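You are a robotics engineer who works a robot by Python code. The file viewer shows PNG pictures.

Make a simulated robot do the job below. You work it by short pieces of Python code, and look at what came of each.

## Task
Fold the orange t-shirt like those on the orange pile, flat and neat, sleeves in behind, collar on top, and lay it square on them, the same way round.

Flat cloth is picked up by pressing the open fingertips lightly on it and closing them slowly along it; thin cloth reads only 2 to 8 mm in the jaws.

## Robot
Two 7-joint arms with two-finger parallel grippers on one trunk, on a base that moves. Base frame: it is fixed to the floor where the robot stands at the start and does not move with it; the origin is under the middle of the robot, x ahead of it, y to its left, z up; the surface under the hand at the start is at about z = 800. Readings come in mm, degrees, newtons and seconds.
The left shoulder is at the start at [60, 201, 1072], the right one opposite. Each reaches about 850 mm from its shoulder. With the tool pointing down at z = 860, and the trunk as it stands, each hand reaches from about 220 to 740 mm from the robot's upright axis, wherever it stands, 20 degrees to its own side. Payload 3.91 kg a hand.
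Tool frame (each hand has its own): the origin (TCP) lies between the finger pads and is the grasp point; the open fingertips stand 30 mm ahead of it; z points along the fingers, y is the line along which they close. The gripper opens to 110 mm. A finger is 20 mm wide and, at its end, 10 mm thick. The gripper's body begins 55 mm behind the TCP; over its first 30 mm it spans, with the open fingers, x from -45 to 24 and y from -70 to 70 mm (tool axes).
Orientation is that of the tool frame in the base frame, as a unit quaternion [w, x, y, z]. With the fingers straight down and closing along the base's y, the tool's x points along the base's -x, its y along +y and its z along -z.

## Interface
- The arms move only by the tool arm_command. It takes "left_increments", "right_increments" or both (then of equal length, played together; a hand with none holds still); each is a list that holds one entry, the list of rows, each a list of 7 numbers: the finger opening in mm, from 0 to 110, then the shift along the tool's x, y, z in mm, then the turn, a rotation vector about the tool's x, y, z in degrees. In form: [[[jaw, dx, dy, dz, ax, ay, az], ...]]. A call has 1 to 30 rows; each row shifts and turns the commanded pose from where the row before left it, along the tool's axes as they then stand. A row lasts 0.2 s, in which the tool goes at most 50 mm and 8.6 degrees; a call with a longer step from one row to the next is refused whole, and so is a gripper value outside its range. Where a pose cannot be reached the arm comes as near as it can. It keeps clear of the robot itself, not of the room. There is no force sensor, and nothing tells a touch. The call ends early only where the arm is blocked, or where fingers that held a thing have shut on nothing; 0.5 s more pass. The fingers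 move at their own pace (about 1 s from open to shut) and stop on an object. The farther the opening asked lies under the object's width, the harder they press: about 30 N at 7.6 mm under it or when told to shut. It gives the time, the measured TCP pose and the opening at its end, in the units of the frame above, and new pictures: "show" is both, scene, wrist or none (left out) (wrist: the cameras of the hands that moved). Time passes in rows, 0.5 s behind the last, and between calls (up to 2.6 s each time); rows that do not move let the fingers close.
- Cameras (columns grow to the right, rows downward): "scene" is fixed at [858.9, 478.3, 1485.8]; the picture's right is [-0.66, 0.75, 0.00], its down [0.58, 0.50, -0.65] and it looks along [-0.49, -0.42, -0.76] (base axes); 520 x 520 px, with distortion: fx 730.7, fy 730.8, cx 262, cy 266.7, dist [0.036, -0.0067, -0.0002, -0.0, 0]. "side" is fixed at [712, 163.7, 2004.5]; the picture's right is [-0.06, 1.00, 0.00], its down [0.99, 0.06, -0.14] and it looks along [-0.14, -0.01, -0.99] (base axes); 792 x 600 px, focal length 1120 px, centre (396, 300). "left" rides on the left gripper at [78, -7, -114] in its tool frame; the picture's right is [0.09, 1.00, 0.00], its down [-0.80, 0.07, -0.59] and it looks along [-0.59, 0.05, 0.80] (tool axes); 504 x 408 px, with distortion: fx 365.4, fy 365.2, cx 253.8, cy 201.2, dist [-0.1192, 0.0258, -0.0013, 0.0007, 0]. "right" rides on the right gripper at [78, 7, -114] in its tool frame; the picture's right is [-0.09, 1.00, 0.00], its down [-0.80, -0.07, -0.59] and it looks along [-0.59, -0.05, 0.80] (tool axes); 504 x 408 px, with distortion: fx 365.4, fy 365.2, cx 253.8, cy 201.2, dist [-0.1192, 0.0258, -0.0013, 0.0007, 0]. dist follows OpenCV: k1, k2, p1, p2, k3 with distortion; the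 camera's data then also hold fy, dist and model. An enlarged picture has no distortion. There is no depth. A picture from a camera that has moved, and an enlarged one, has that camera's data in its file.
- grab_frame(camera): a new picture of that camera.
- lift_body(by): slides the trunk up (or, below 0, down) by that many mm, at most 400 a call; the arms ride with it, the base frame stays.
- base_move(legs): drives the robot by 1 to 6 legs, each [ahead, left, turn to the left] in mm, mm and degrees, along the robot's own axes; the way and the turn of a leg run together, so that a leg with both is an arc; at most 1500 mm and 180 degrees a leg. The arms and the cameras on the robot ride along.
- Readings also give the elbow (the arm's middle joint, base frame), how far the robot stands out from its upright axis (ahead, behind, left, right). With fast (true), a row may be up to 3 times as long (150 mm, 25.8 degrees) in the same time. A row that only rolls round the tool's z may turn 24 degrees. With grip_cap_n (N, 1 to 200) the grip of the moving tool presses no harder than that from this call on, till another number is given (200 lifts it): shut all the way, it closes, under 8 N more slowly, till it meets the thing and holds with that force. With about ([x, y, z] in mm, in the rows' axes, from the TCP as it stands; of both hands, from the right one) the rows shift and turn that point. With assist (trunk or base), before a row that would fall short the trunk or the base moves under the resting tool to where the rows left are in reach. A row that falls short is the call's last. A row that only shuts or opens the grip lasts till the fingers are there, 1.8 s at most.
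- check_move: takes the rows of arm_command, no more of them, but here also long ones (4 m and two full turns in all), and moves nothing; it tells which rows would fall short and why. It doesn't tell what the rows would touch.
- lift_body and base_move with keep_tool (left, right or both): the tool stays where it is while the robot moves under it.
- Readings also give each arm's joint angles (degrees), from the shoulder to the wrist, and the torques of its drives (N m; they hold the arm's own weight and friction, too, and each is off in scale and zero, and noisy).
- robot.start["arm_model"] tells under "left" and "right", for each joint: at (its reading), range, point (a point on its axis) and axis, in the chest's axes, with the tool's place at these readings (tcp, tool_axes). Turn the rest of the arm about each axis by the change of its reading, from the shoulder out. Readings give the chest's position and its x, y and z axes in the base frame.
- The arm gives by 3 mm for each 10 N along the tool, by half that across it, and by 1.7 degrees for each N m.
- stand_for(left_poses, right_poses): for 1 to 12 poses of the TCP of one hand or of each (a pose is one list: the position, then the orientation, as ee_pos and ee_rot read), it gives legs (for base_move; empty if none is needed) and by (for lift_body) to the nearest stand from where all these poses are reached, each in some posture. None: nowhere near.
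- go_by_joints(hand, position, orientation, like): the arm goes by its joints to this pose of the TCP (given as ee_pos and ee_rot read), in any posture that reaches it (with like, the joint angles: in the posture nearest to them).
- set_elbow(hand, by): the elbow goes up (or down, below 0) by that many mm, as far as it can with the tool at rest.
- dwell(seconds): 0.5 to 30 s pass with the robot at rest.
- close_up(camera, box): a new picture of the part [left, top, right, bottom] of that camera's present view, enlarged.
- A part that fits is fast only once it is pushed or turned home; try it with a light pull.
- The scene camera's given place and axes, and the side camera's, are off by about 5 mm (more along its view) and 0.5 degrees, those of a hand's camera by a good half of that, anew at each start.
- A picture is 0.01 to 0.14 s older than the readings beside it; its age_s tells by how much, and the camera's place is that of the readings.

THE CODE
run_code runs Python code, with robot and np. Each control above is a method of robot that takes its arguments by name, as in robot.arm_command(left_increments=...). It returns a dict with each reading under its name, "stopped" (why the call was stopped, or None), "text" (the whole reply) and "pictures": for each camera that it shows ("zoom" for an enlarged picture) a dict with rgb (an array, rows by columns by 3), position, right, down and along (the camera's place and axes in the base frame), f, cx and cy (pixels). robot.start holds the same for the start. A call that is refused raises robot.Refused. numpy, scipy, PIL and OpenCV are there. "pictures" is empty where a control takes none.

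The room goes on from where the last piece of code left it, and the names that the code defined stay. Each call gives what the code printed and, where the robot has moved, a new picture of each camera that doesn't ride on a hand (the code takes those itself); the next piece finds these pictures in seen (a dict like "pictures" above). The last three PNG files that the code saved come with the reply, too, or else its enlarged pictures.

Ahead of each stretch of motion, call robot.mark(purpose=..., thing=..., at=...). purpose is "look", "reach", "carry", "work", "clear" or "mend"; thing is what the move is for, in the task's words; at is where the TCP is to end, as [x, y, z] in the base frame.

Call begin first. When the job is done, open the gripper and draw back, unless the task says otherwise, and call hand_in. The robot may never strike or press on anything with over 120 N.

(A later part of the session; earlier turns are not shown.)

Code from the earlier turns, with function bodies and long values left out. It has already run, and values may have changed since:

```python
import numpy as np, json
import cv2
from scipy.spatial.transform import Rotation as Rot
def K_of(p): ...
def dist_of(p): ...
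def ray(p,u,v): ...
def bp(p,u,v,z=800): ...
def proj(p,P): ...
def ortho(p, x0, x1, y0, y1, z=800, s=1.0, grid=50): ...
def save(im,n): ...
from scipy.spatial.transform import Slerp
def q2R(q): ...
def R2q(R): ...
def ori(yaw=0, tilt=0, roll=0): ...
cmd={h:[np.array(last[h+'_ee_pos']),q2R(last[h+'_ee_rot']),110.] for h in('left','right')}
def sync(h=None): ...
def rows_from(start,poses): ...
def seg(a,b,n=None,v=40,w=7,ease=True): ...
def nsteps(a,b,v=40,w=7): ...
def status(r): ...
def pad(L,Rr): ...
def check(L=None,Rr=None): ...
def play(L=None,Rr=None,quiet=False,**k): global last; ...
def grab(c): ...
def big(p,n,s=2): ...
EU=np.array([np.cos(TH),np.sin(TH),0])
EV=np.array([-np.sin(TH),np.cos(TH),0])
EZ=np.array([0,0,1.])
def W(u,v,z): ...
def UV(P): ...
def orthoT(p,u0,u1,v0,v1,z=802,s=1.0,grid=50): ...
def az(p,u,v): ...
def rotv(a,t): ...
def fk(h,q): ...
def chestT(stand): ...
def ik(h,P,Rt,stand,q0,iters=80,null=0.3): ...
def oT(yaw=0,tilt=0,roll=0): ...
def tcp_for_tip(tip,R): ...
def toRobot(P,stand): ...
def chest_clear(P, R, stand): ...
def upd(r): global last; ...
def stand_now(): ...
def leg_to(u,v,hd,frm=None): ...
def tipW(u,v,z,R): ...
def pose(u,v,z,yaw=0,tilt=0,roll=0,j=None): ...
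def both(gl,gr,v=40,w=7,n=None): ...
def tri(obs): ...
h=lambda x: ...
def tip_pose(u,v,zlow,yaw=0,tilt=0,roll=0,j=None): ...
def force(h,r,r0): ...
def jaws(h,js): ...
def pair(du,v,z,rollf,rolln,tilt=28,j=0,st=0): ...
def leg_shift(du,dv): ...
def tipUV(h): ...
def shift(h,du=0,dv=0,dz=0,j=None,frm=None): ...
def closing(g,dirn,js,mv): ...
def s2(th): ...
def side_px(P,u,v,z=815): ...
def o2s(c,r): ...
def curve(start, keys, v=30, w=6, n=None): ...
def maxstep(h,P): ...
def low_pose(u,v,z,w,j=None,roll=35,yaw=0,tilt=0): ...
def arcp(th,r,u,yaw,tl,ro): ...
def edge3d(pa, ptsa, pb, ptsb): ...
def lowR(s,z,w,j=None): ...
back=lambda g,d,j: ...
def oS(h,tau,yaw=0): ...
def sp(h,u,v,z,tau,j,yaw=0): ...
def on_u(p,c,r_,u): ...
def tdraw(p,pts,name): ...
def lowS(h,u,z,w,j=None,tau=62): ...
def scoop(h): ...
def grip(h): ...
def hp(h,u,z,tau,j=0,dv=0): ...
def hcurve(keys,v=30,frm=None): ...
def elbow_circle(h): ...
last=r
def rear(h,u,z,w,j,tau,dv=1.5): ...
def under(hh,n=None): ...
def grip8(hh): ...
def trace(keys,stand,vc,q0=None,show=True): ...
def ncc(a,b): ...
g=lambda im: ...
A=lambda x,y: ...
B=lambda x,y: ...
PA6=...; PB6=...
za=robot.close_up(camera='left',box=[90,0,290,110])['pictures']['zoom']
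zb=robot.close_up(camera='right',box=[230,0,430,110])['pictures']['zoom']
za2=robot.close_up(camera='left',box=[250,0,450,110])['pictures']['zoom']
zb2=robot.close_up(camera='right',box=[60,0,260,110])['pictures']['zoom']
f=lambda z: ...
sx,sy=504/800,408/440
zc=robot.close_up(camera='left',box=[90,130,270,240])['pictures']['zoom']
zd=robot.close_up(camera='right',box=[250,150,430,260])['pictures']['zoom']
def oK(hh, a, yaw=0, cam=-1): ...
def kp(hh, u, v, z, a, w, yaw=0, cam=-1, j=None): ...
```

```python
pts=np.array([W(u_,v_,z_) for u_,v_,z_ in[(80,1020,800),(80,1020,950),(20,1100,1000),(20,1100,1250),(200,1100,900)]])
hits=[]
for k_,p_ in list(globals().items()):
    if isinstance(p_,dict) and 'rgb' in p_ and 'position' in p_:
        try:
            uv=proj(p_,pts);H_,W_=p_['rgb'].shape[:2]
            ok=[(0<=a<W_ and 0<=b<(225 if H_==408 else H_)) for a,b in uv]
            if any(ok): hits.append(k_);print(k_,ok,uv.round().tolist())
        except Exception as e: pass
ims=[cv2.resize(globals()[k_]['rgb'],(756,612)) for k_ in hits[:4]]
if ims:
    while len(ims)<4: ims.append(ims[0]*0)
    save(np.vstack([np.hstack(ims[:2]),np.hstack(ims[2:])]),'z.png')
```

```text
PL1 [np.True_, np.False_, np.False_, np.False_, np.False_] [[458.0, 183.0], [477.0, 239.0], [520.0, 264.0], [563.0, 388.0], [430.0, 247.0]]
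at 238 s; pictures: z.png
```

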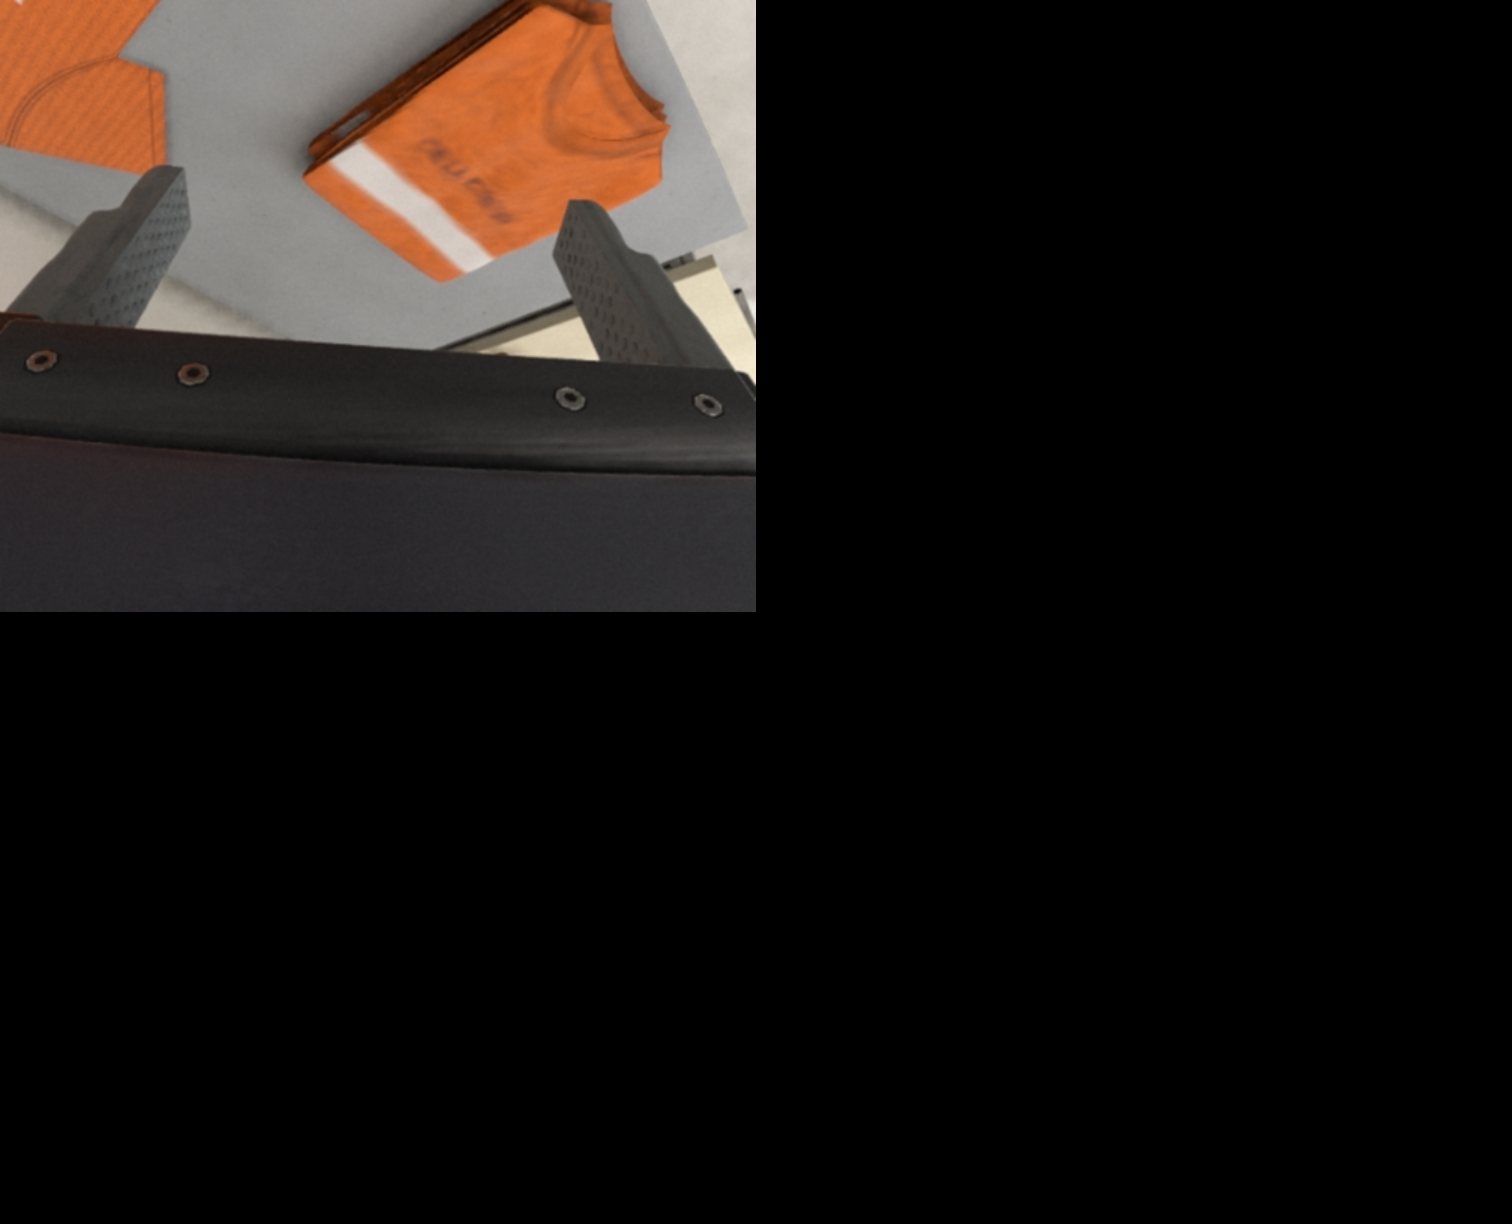

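```python
robot.mark(purpose='mend',thing='right hem corner of the orange t-shirt, sticking out',at=[float(x) for x in W(80,440,885)])
gk=kp('right',80,412,864,25,50)
Rm=Slerp([0,1],Rot.from_matrix([cmd['right'][1],gk[1]]))(0.72).as_matrix()
Rr=curve(cmd['right'],[(W(105,385,985),Rm,50),gk],v=[28,22],w=7)
print(len(Rr),maxstep('right',Rr));c=check(None,Rr)
if 'every row is in reach' in c['text']:
    r=play(None,Rr)
    PB7=grab('right');big(PB7,'h.png')
    z7=robot.close_up(camera='right',box=[150,0,400,200])['pictures']['zoom'];big(z7,'z.png')
```

```text
18 (np.float64(19.5), np.float64(6.7))
every row is in reach
t 242.1 stopped None robot [71.3, 725.1, 6.5] chest [72.7, 727.5, 1143.6]
  left [465.2, 907.4, 1170.7] err [ 0.8 -1.2  0.7] ang 0.2 w 109.9 q [-10.9, 17.8, 13.1, 96.5, -21.4, 78.1, -59.1] elb [199.0, 1037.0, 1453.0]
  right [381.7, 547.7, 904.4] err [-0.2 -0.2  0.5] ang 0.3 w 49.7 q [1.7, 69.4, -56.5, 117.8, -109.8, -94.3, 73.2] elb [472.0, 520.0, 1252.0]
at 242 s; pictures: scene, side, h.png, z.png
```

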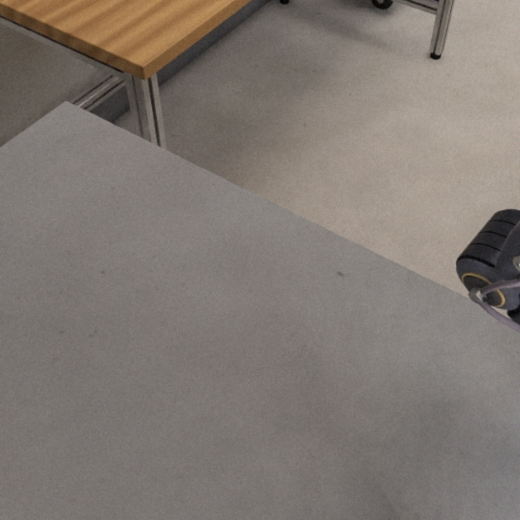

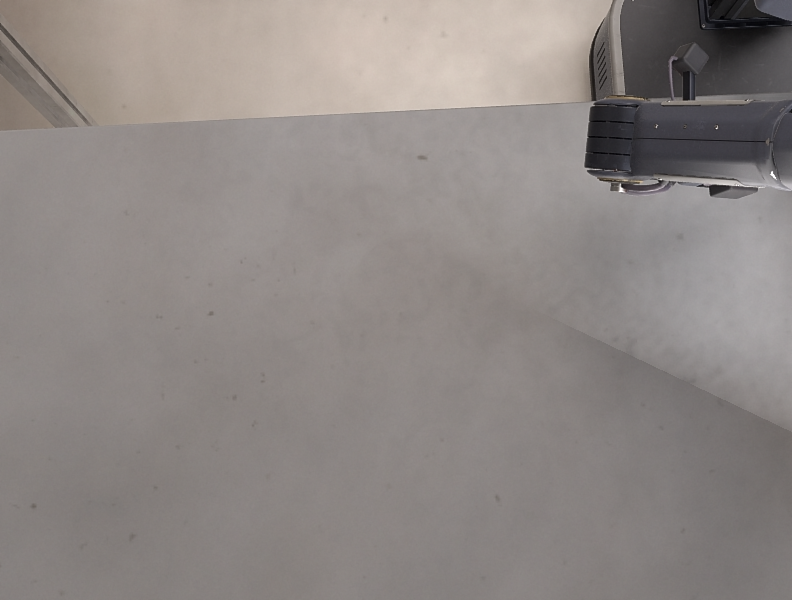

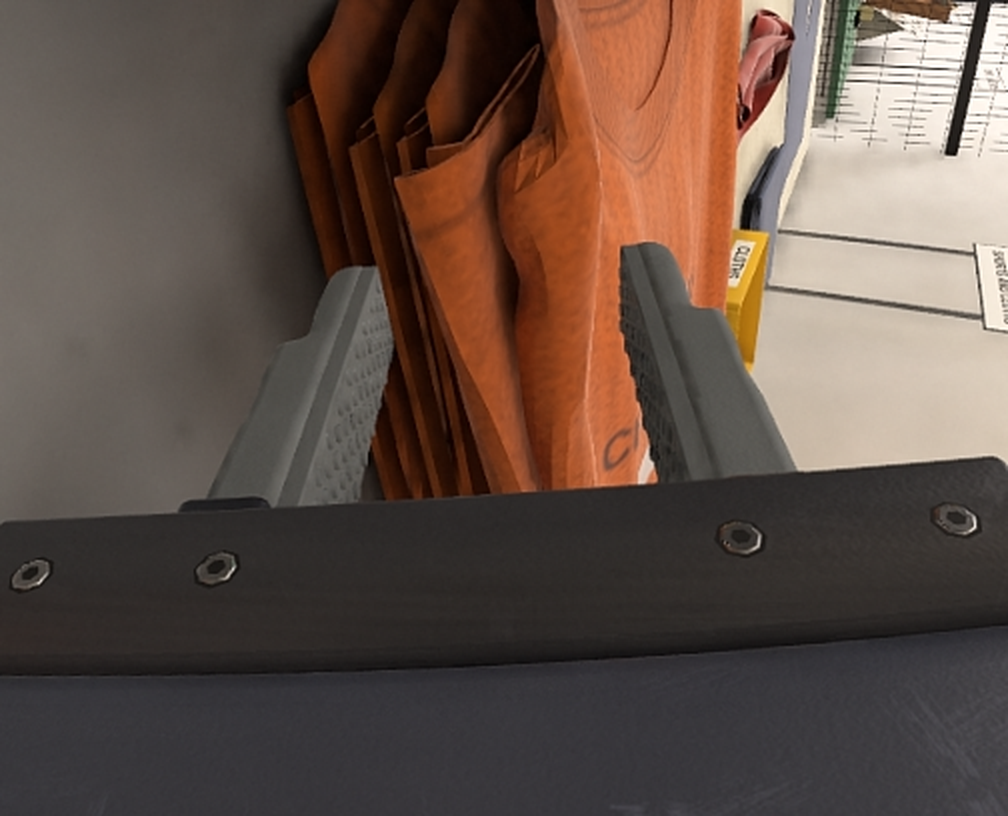

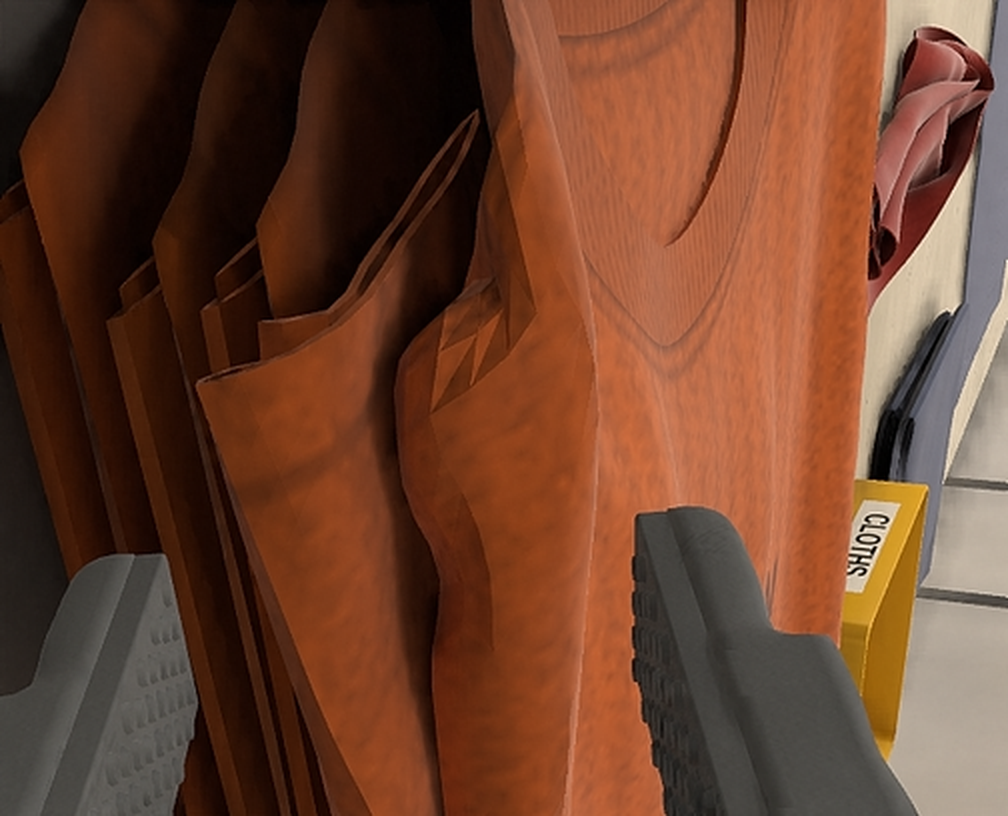

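```python
Z7=lambda x,y:(z7,x/2,y/2);ZB=lambda x,y:(zb,(x-800)*sx,(y-440)*sy)
print('hem tip',tri([Z7(200,382),ZB(1345,466)]))
print('hem stitch at outer edge',tri([Z7(238,503),ZB(1288,467)]))
print('pile top shirt shoulder corner',tri([Z7(258,228),ZB(1380,522)]))
print('collar half bump',tri([Z7(402,365),ZB(1335,524)]))
print('shoulder seam end',tri([Z7(530,310),ZB(1440,568)]))
for nm,(x,y) in dict(flapin=(477,112),flapmid=(330,325),pilehem=(262,322),pilehem2=(203,308)).items():
    print(nm,[UV(bp(z7,x/2,y/2,z_)).round().tolist() for z_ in(830,838,846,854)])
print(UV(z7['position']).round())
im=np.ascontiguousarray(np.rot90(cv2.resize(z7['rgb'],None,fx=2.5,fy=2.5,interpolation=cv2.INTER_CUBIC),1))
im=(255*(im/255.)**.7).astype(np.uint8);save(im,'z.png')
z8=robot.close_up(camera='right',box=[350,0,504,230])['pictures']['zoom'];save(np.ascontiguousarray(np.rot90(cv2.resize(z8['rgb'],None,fx=2,fy=2),1)),'z2.png')
```

```text
hem tip (array([ 61.3, 441.4, 855. ]), [0.1, 0.1])
hem stitch at outer edge (array([ 77.3, 440.2, 858.1]), [0.4, 0.4])
pile top shirt shoulder corner (array([ 48.5, 462.8, 853.2]), [0.0, 0.0])
collar half bump (array([ 66. , 459.9, 873.1]), [1.7, 1.7])
shoulder seam end (array([ 52.1, 469.4, 893.2]), [7.8, 7.8])
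flapin [[59.0, 589.0, 830.0], [56.0, 571.0, 838.0], [52.0, 553.0, 846.0], [49.0, 534.0, 854.0]]
flapmid [[80.0, 518.0, 830.0], [75.0, 505.0, 838.0], [71.0, 491.0, 846.0], [66.0, 477.0, 854.0]]
pilehem [[73.0, 496.0, 830.0], [68.0, 484.0, 838.0], [64.0, 472.0, 846.0], [60.0, 459.0, 854.0]]
pilehem2 [[66.0, 480.0, 830.0], [62.0, 469.0, 838.0], [58.0, 458.0, 846.0], [54.0, 446.0, 854.0]]
[  2. 297. 958.]
at 242 s; pictures: z.png, z2.png
```

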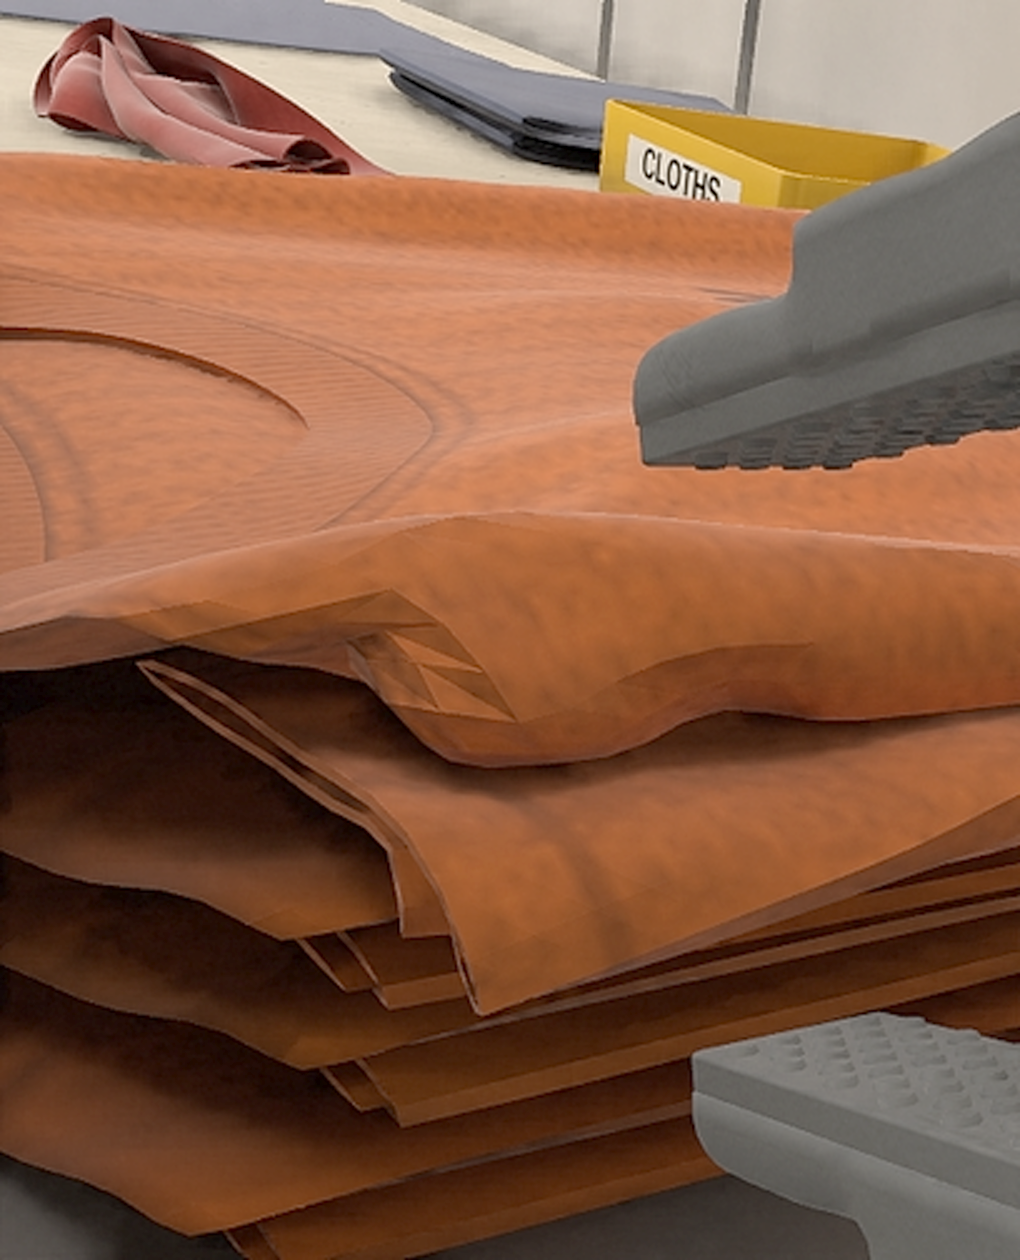

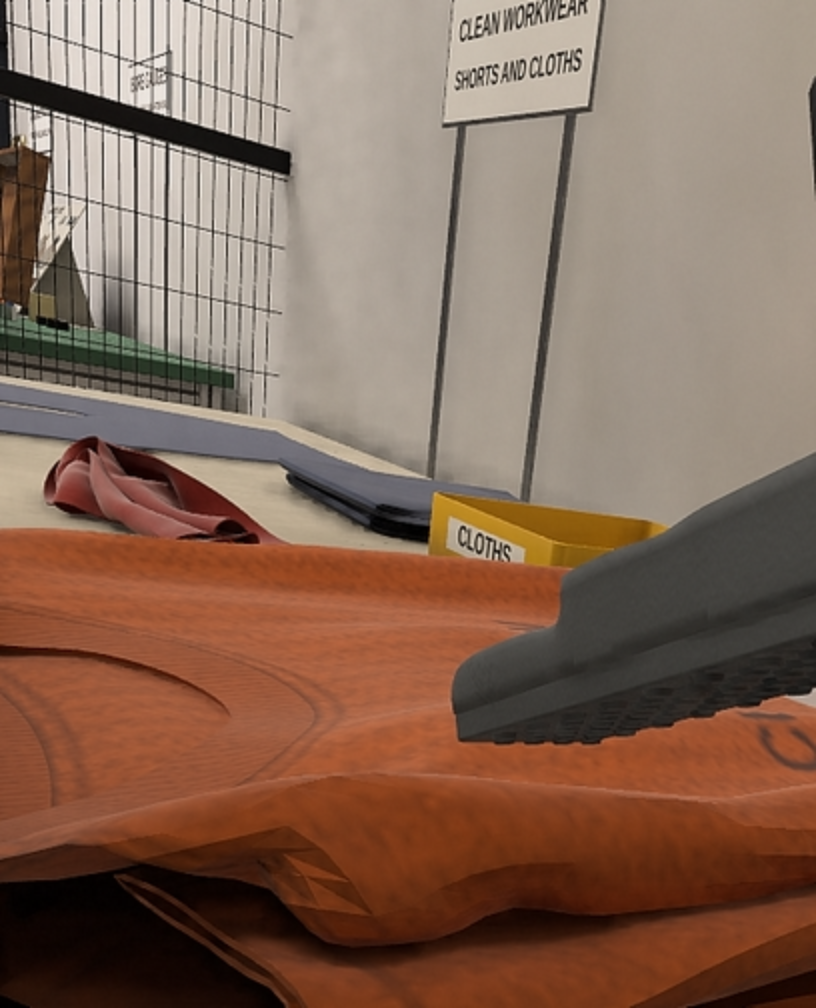

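```python
def onv(p_,x,y,v):
    d=ray(p_,x,y);o=np.array(p_['position'],float);t=(v-UV(o)[1])/(d@EV);return UV(o+t*d).round(1)
for x,y in[(400,400),(410,490),(438,560),(432,660),(440,800),(597,370),(590,550),(570,750)]:
    print((x,y),onv(z7,x/2,y/2,464),onv(z7,x/2,y/2,480))
def lookK(hh,name='z.png',box=None):
    p_=grab(hh);z_=robot.close_up(camera=hh,box=box or ([120,0,380,210] if hh=='right' else [124,0,384,210]))['pictures']['zoom']
    im=np.ascontiguousarray(np.rot90(cv2.resize(z_['rgb'],None,fx=2.2,fy=2.2,interpolation=cv2.INTER_CUBIC),1 if hh=='right' else -1))
    save((255*(im/255.)**.75).astype(np.uint8),name);return p_,z_
Rr=curve(cmd['right'],[kp('right',80,433,857.5,25,50),kp('right',80,453,857.5,25,50)],v=[10,5])
print(len(Rr));c=check(None,Rr)
if 'every row is in reach' in c['text']:
    r=play(None,Rr);PB8,z8=lookK('right')
```

```text
(400, 400) [ 70.8 464.  871.2] [ 77.4 480.  862.8]
(410, 490) [ 83.9 464.  871.4] [ 91.8 480.  863.1]
(438, 560) [ 94.4 464.  874.9] [103.3 480.  866.9]
(432, 660) [111.7 464.  872.4] [122.2 480.  864.2]
(440, 800) [138.7 464.  871.5] [151.8 480.  863.1]
(597, 370) [ 64.7 464.  899.6] [ 70.7 480.  894. ]
(590, 550) [ 89.8 464.  898.3] [ 98.2 480.  892.6]
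(570, 750) [123.9 464.  894.6] [135.5 480.  888.5]
8
every row is in reach
t 244.0 stopped None robot [71.3, 725.1, 6.5] chest [72.8, 727.7, 1144.6]
  left [465.3, 907.6, 1170.4] err [ 0.9 -1.   0.4] ang 0.2 w 109.9 q [-10.9, 17.9, 13.1, 96.6, -21.4, 78.0, -59.1] elb [199.0, 1037.0, 1454.0]
  right [377.4, 588.7, 897.4] err [0.  0.1 0. ] ang 0.4 w 49.7 q [-2.7, 71.1, -52.6, 121.6, -103.9, -91.0, 72.6] elb [472.0, 546.0, 1253.0]
at 244 s; pictures: scene, side, z.png
```

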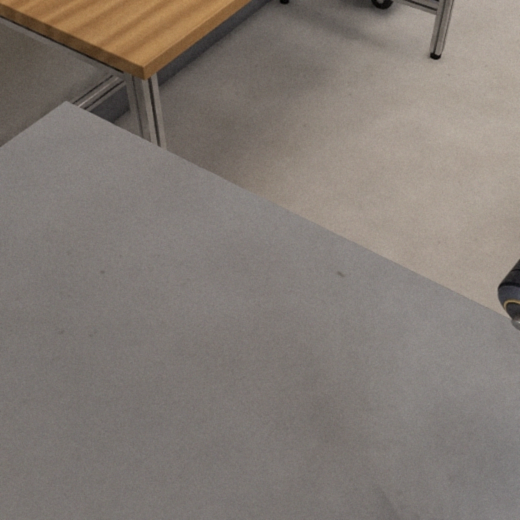

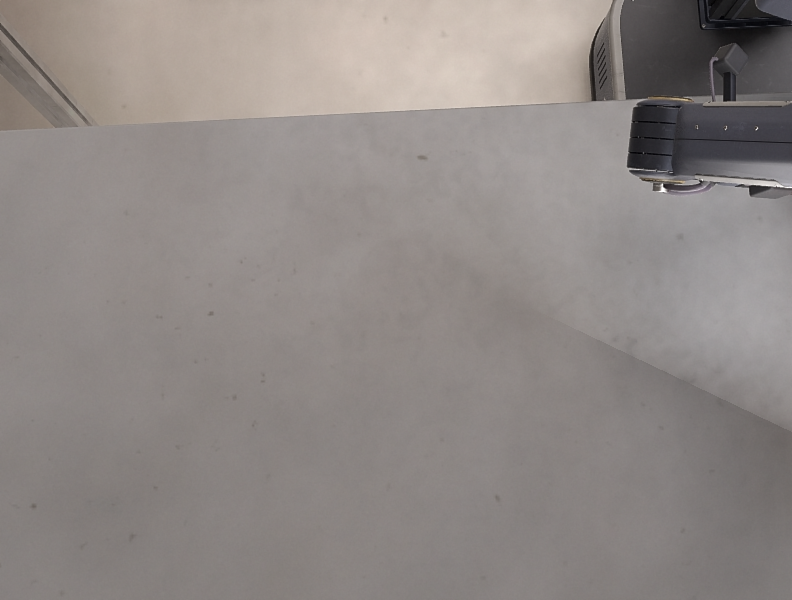

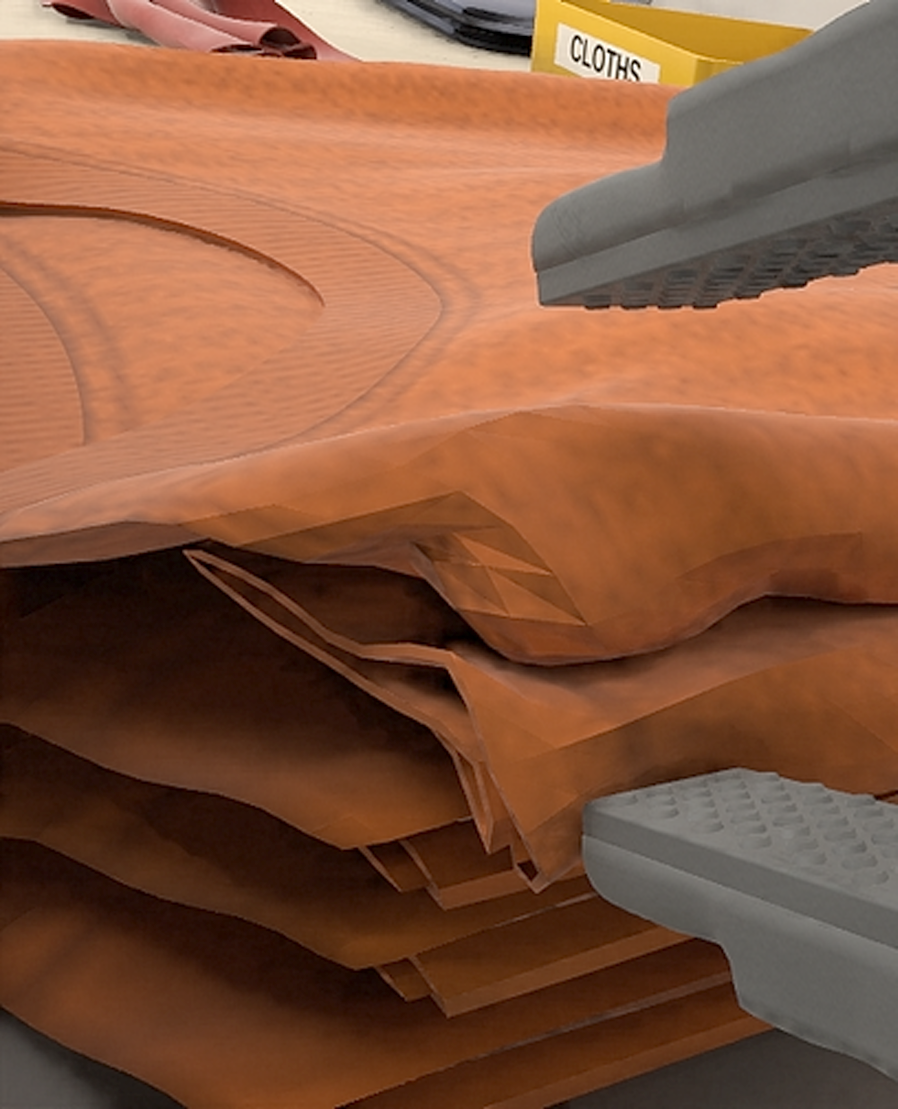

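```python
Rr=curve(cmd['right'],[kp('right',80,457,862,25,50),kp('right',80,463,865,25,50),kp('right',80,471,865,25,50)],v=4)
print(len(Rr));c=check(None,Rr)
if 'every row is in reach' in c['text']:
    r=play(None,Rr);PB9,z9=lookK('right')
```

```text
6
every row is in reach
t 245.6 stopped None robot [71.3, 725.1, 6.5] chest [72.7, 727.5, 1144.5]
  left [465.3, 907.4, 1170.5] err [ 0.9 -1.2  0.5] ang 0.2 w 109.9 q [-10.9, 17.9, 13.1, 96.6, -21.4, 78.0, -59.1] elb [199.0, 1037.0, 1454.0]
  right [375.0, 605.6, 905.5] err [-0.4 -0.9  0.6] ang 0.4 w 49.7 q [-5.6, 69.7, -51.6, 124.1, -102.4, -89.7, 73.4] elb [467.0, 557.0, 1265.0]
at 246 s; pictures: scene, side, z.png
```

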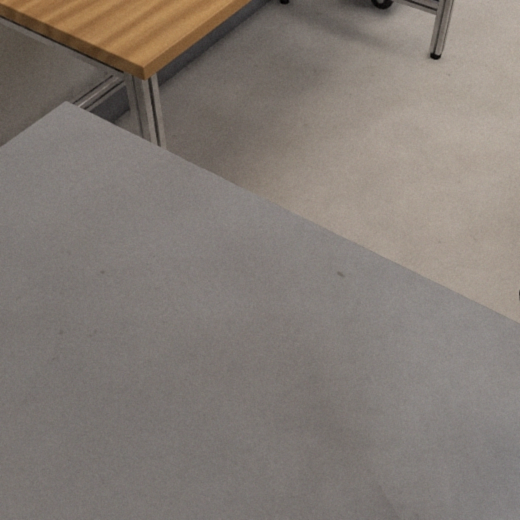

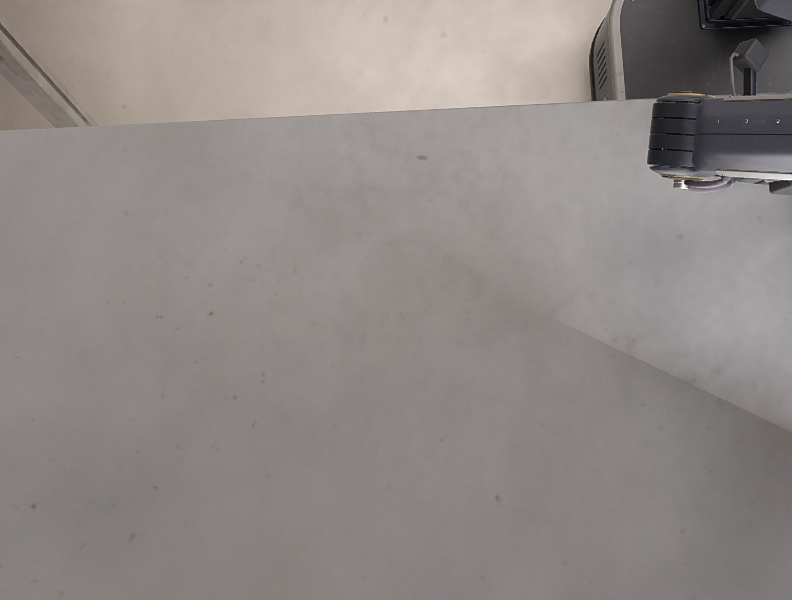

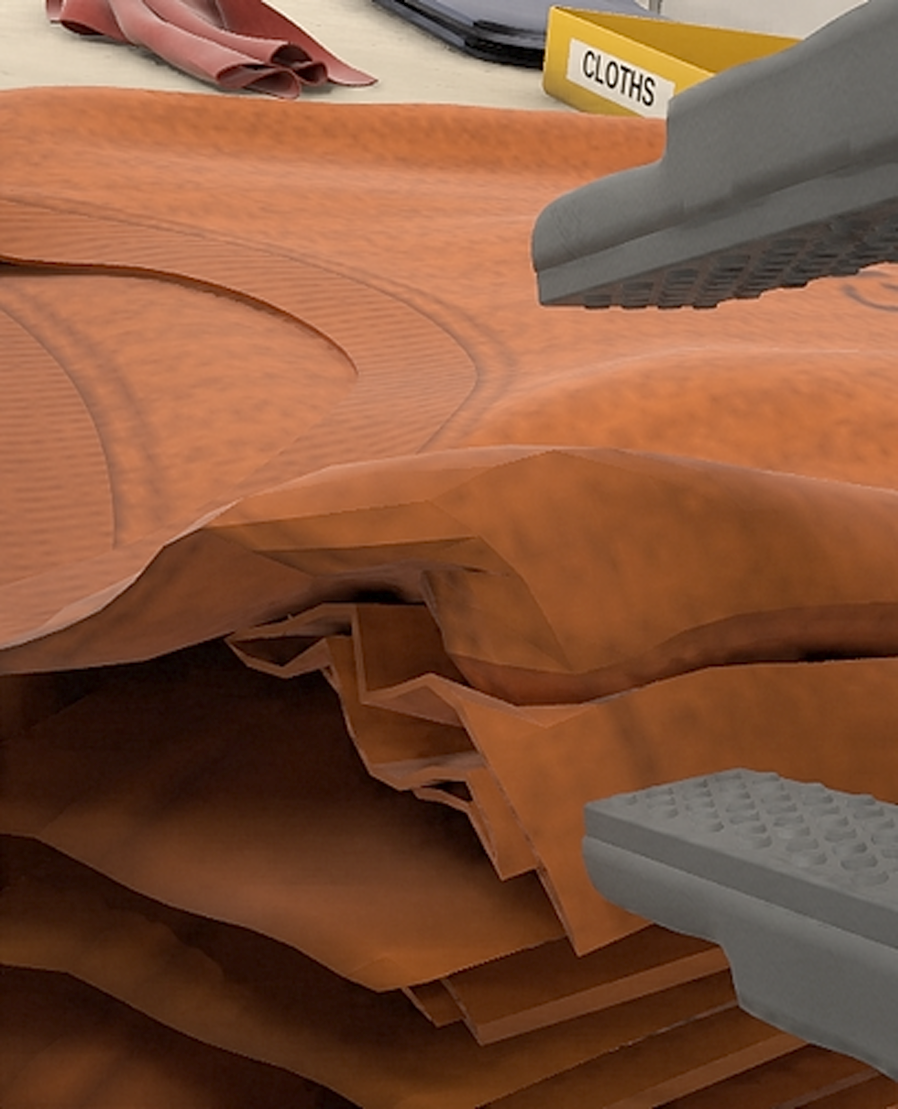

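```python
PA9=grab('left');zl9=robot.close_up(camera='left',box=[90,100,330,240])['pictures']['zoom']
save(np.hstack([orthoT(PA6,-20,400,430,790,z=872,s=1.7),orthoT(PA9,-20,400,430,790,z=872,s=1.7)]),'o.png');big(zl9,'z.png')
RZ=lambda z_,x,y:(z_,(1108-y)/2.2,x/2.2)
def onu(p_,x,y,u):
    d=ray(p_,x,y);o=np.array(p_['position'],float);t=(u-UV(o)[0])/(d@EU);return UV(o+t*d).round(1)
print('hem tip',onu(*RZ(z9,578,953),61),' before',onu(*RZ(z8,537,892),61))
print('bump',onu(*RZ(z9,540,703),68),' before',onu(*RZ(z8,540,662),68))
print('crest',onu(*RZ(z9,560,450),68),' before',onu(*RZ(z8,530,412),68))
print('flap end',onu(*RZ(z9,228,642),45),' before',onu(*RZ(z8,187,552),45),onu(z7,477/2,112/2,45))
```

```text
hem tip [ 61.  453.1 863.9]  before [ 61.  444.7 856.9]
bump [ 68.  480.2 874.4]  before [ 68.  463.3 871.6]
crest [ 68.  482.8 903. ]  before [ 68.  472.3 896.5]
flap end [ 45.  514.7 866.4]  before [ 45.  514.9 862.1] [ 45.  515.4 862.4]
at 246 s; pictures: o.png, z.png
```

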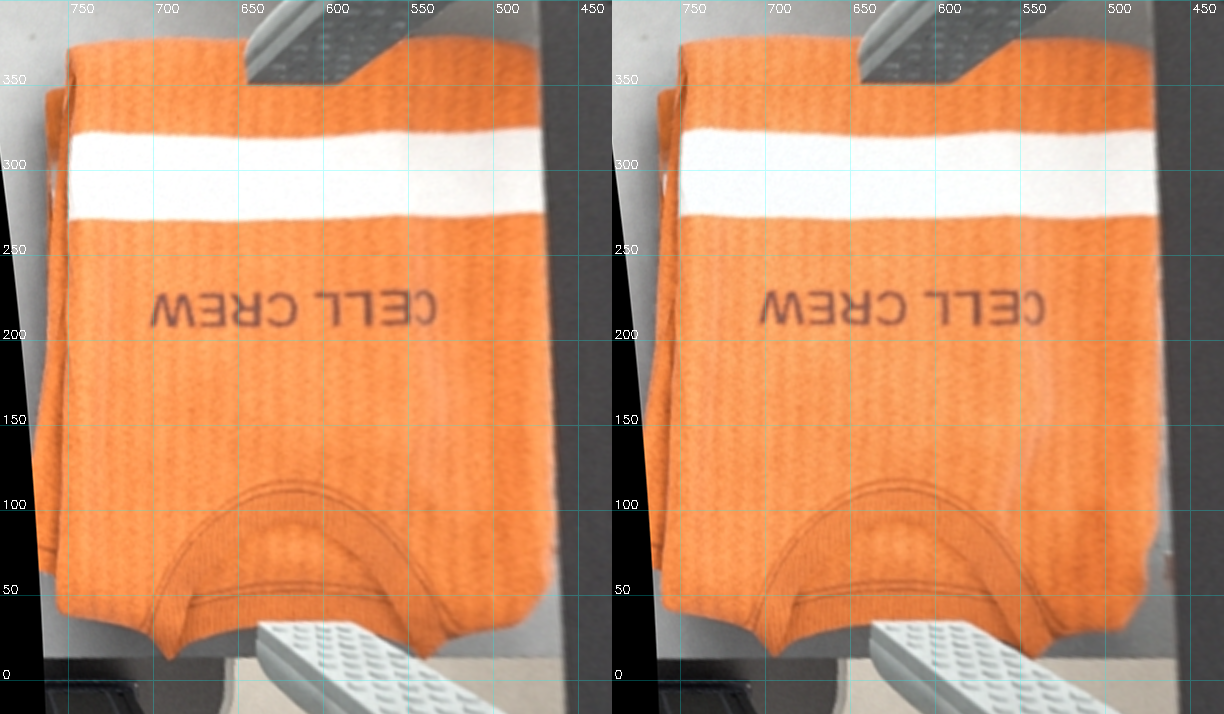

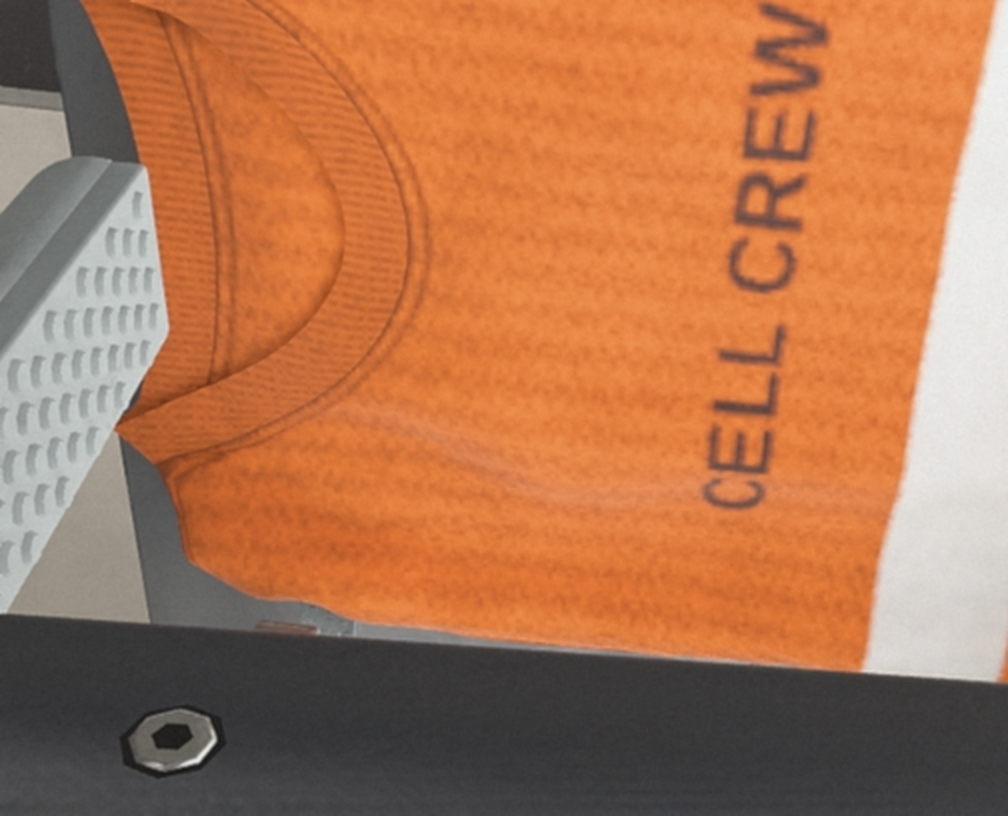

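```python
def hmap(pa,pb,box=(10,390,450,770),zs=np.arange(838,912,1.5),du=2,sig=9):
    def prep(im):
        a=im.astype(np.float32).sum(2);a=np.log(a+20);a=cv2.GaussianBlur(a,(0,0),.8)-cv2.GaussianBlur(a,(0,0),4);return a/np.sqrt(cv2.GaussianBlur(a*a,(0,0),4)+1e-5)
    S=[]
    for z in zs:
        a=prep(orthoT(pa,*box,z=z,s=1,grid=0));b=prep(orthoT(pb,box[0]+du,box[1]+du,box[2],box[3],z=z,s=1,grid=0))
        S.append(cv2.GaussianBlur(a*b,(0,0),sigmaX=sig*.7,sigmaY=sig*1.6))
    S=np.array(S);return zs[S.argmax(0)],S.max(0)
Hh,Sc=hmap(PA6,PB6)
np.set_printoptions(linewidth=220)
vs_=list(range(750,460,-20));print('   v',vs_)
for u_ in range(370,20,-30): print(u_,' '.join(('%4d'%Hh[390-u_,770-v_] if Sc[390-u_,770-v_]>.22 else '   .') for v_ in vs_))
im=cv2.applyColorMap(np.clip((Hh-840)/65*255,0,255).astype(np.uint8),cv2.COLORMAP_JET)[...,::-1].copy();im[Sc<.2]=0
save(cv2.resize(im,None,fx=2,fy=2,interpolation=cv2.INTER_NEAREST),'hm.png')
```

```text
v [750, 730, 710, 690, 670, 650, 630, 610, 590, 570, 550, 530, 510, 490, 470]
370  866  865  875  874    .    .    .    .    .    .    .  893  847  863    .
340  896  865  872  844  841  838  862  862  863  880  856  844  868  889  869
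310  875  877  896  904  902  901  908  896  886  880  911  911  892  886  872
280  875  847  841  839  838  863  865  865  878  881  901  842  881  883  874
250  896  847  866  866  866  865  866  865  865  892  901  866  892  893  874
220  842  847  866  866  866  866  866  865  865  868  874  865  865  893  872
190  898  896  866  866  868  868  865  865  865  902  874  887  863  892  872
160  838  844  865  865  889  866  865  865  865  869  872  910  863  899  871
130  850  844  865  863  838  863  863  863  863  868  908  875  862  908  872
100  907  842  865  862  860  859  857  853  860  862  838  874  862  908  884
70  908  842  865  860  859  857  854  853  865  857  857  857  862  908  851
40    .  842    .  860  854  841  838    .  863    .  853  856    .    .    .
at 246 s; pictures: hm.png
```

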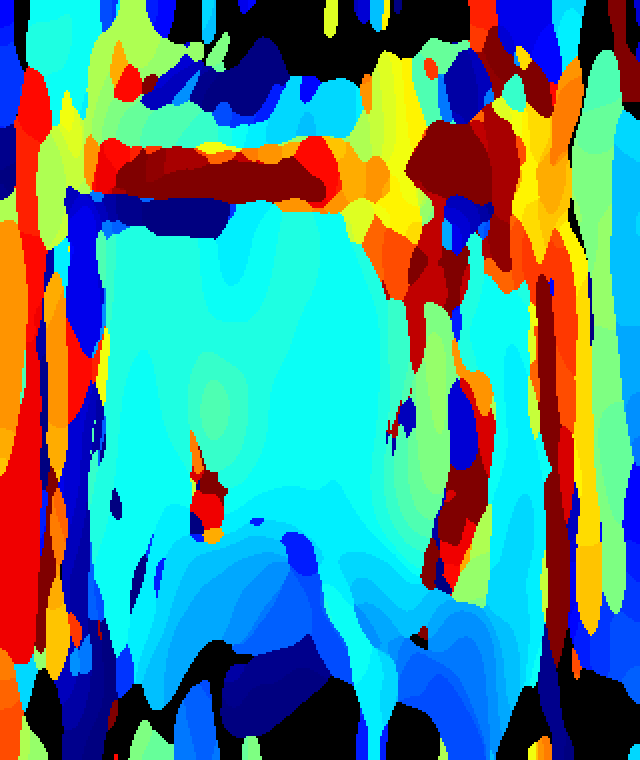

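```python
Rr=curve(cmd['right'],[kp('right',80,460,871,25,50),kp('right',80,456,893,25,50),kp('right',80,474,917,25,50),kp('right',80,496,912,25,50),kp('right',80,494,888,25,50),kp('right',80,489,873,25,50)],v=[7,12,13,12,10,6])
print(len(Rr));c=check(None,Rr)
if 'every row is in reach' in c['text']:
    r=play(None,Rr);PB10,z10=lookK('right')
```

```text
15
every row is in reach
t 249.1 stopped None robot [71.3, 725.1, 6.5] chest [72.6, 727.9, 1144.6]
  left [465.1, 907.9, 1170.5] err [ 0.7 -0.7  0.5] ang 0.2 w 109.9 q [-10.8, 17.9, 13.1, 96.6, -21.4, 78.0, -59.1] elb [199.0, 1037.0, 1454.0]
  right [372.9, 624.6, 913.9] err [-0.5  0.2  1. ] ang 0.2 w 49.1 q [-8.7, 68.9, -50.7, 126.4, -100.3, -89.2, 74.0] elb [462.0, 571.0, 1275.0]
at 249 s; pictures: scene, side, z.png
```

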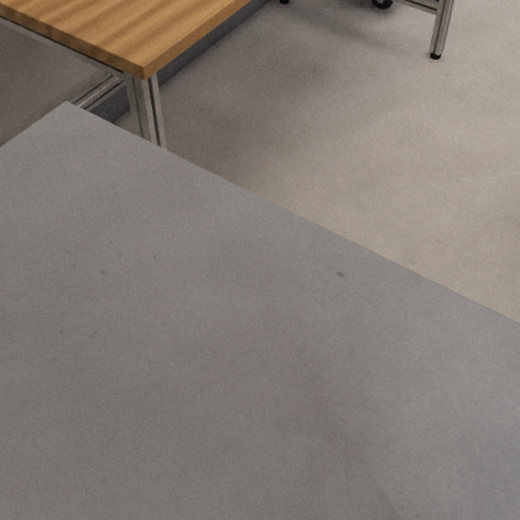

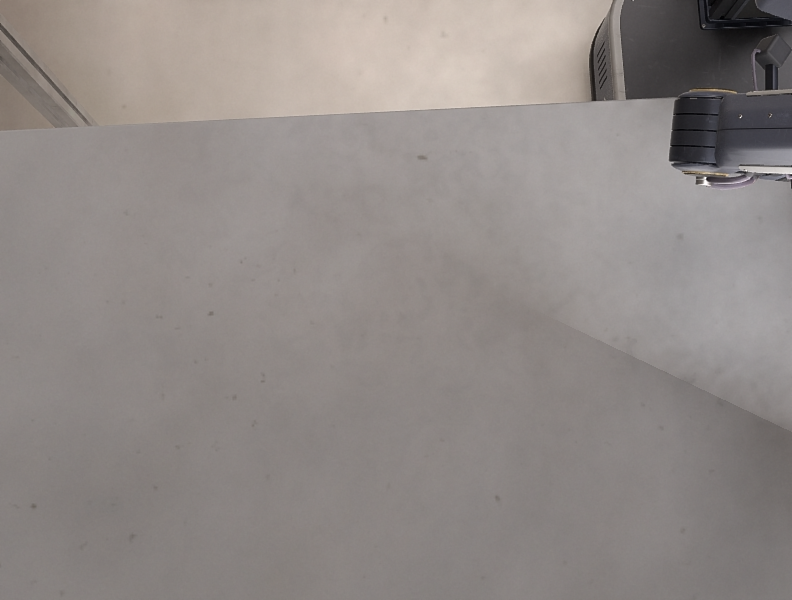

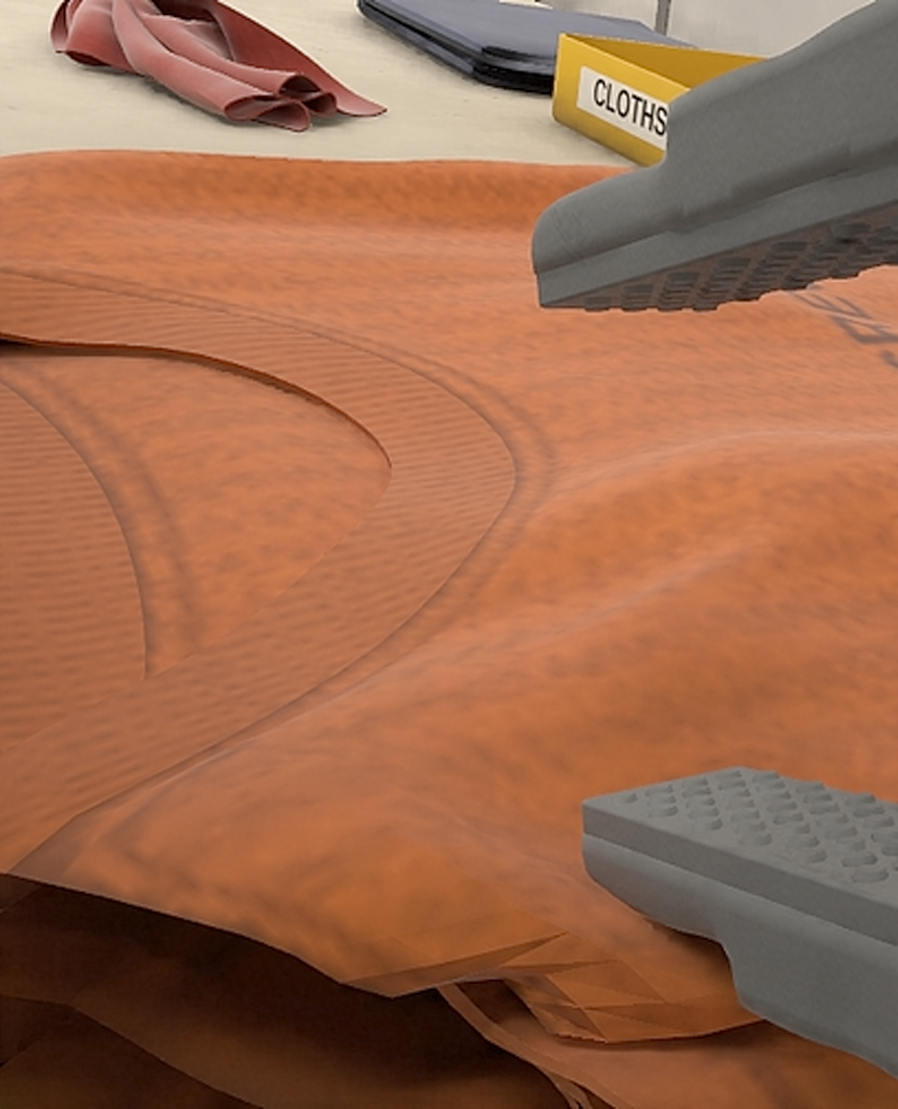

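```python
Rr=curve(cmd['right'],[kp('right',80,484,900,25,50),kp('right',80,455,905,25,50),kp('right',80,420,878,25,50)],v=[10,14,14])
print(len(Rr));c=check(None,Rr)
if 'every row is in reach' in c['text']:
    r=play(None,Rr);PB11,z11=lookK('right');big(PB11,'h.png')
```

```text
10
every row is in reach
t 251.5 stopped None robot [71.3, 725.1, 6.5] chest [72.8, 727.4, 1145.0]
  left [465.3, 907.3, 1170.5] err [ 0.9 -1.3  0.5] ang 0.2 w 109.9 q [-10.8, 17.9, 13.1, 96.6, -21.4, 77.9, -59.1] elb [199.0, 1037.0, 1454.0]
  right [380.8, 555.4, 917.7] err [-0.2 -0.4 -0.2] ang 0.2 w 49.7 q [-0.3, 67.5, -56.9, 119.8, -110.2, -94.0, 74.0] elb [467.0, 525.0, 1267.0]
at 252 s; pictures: scene, side, z.png, h.png
```

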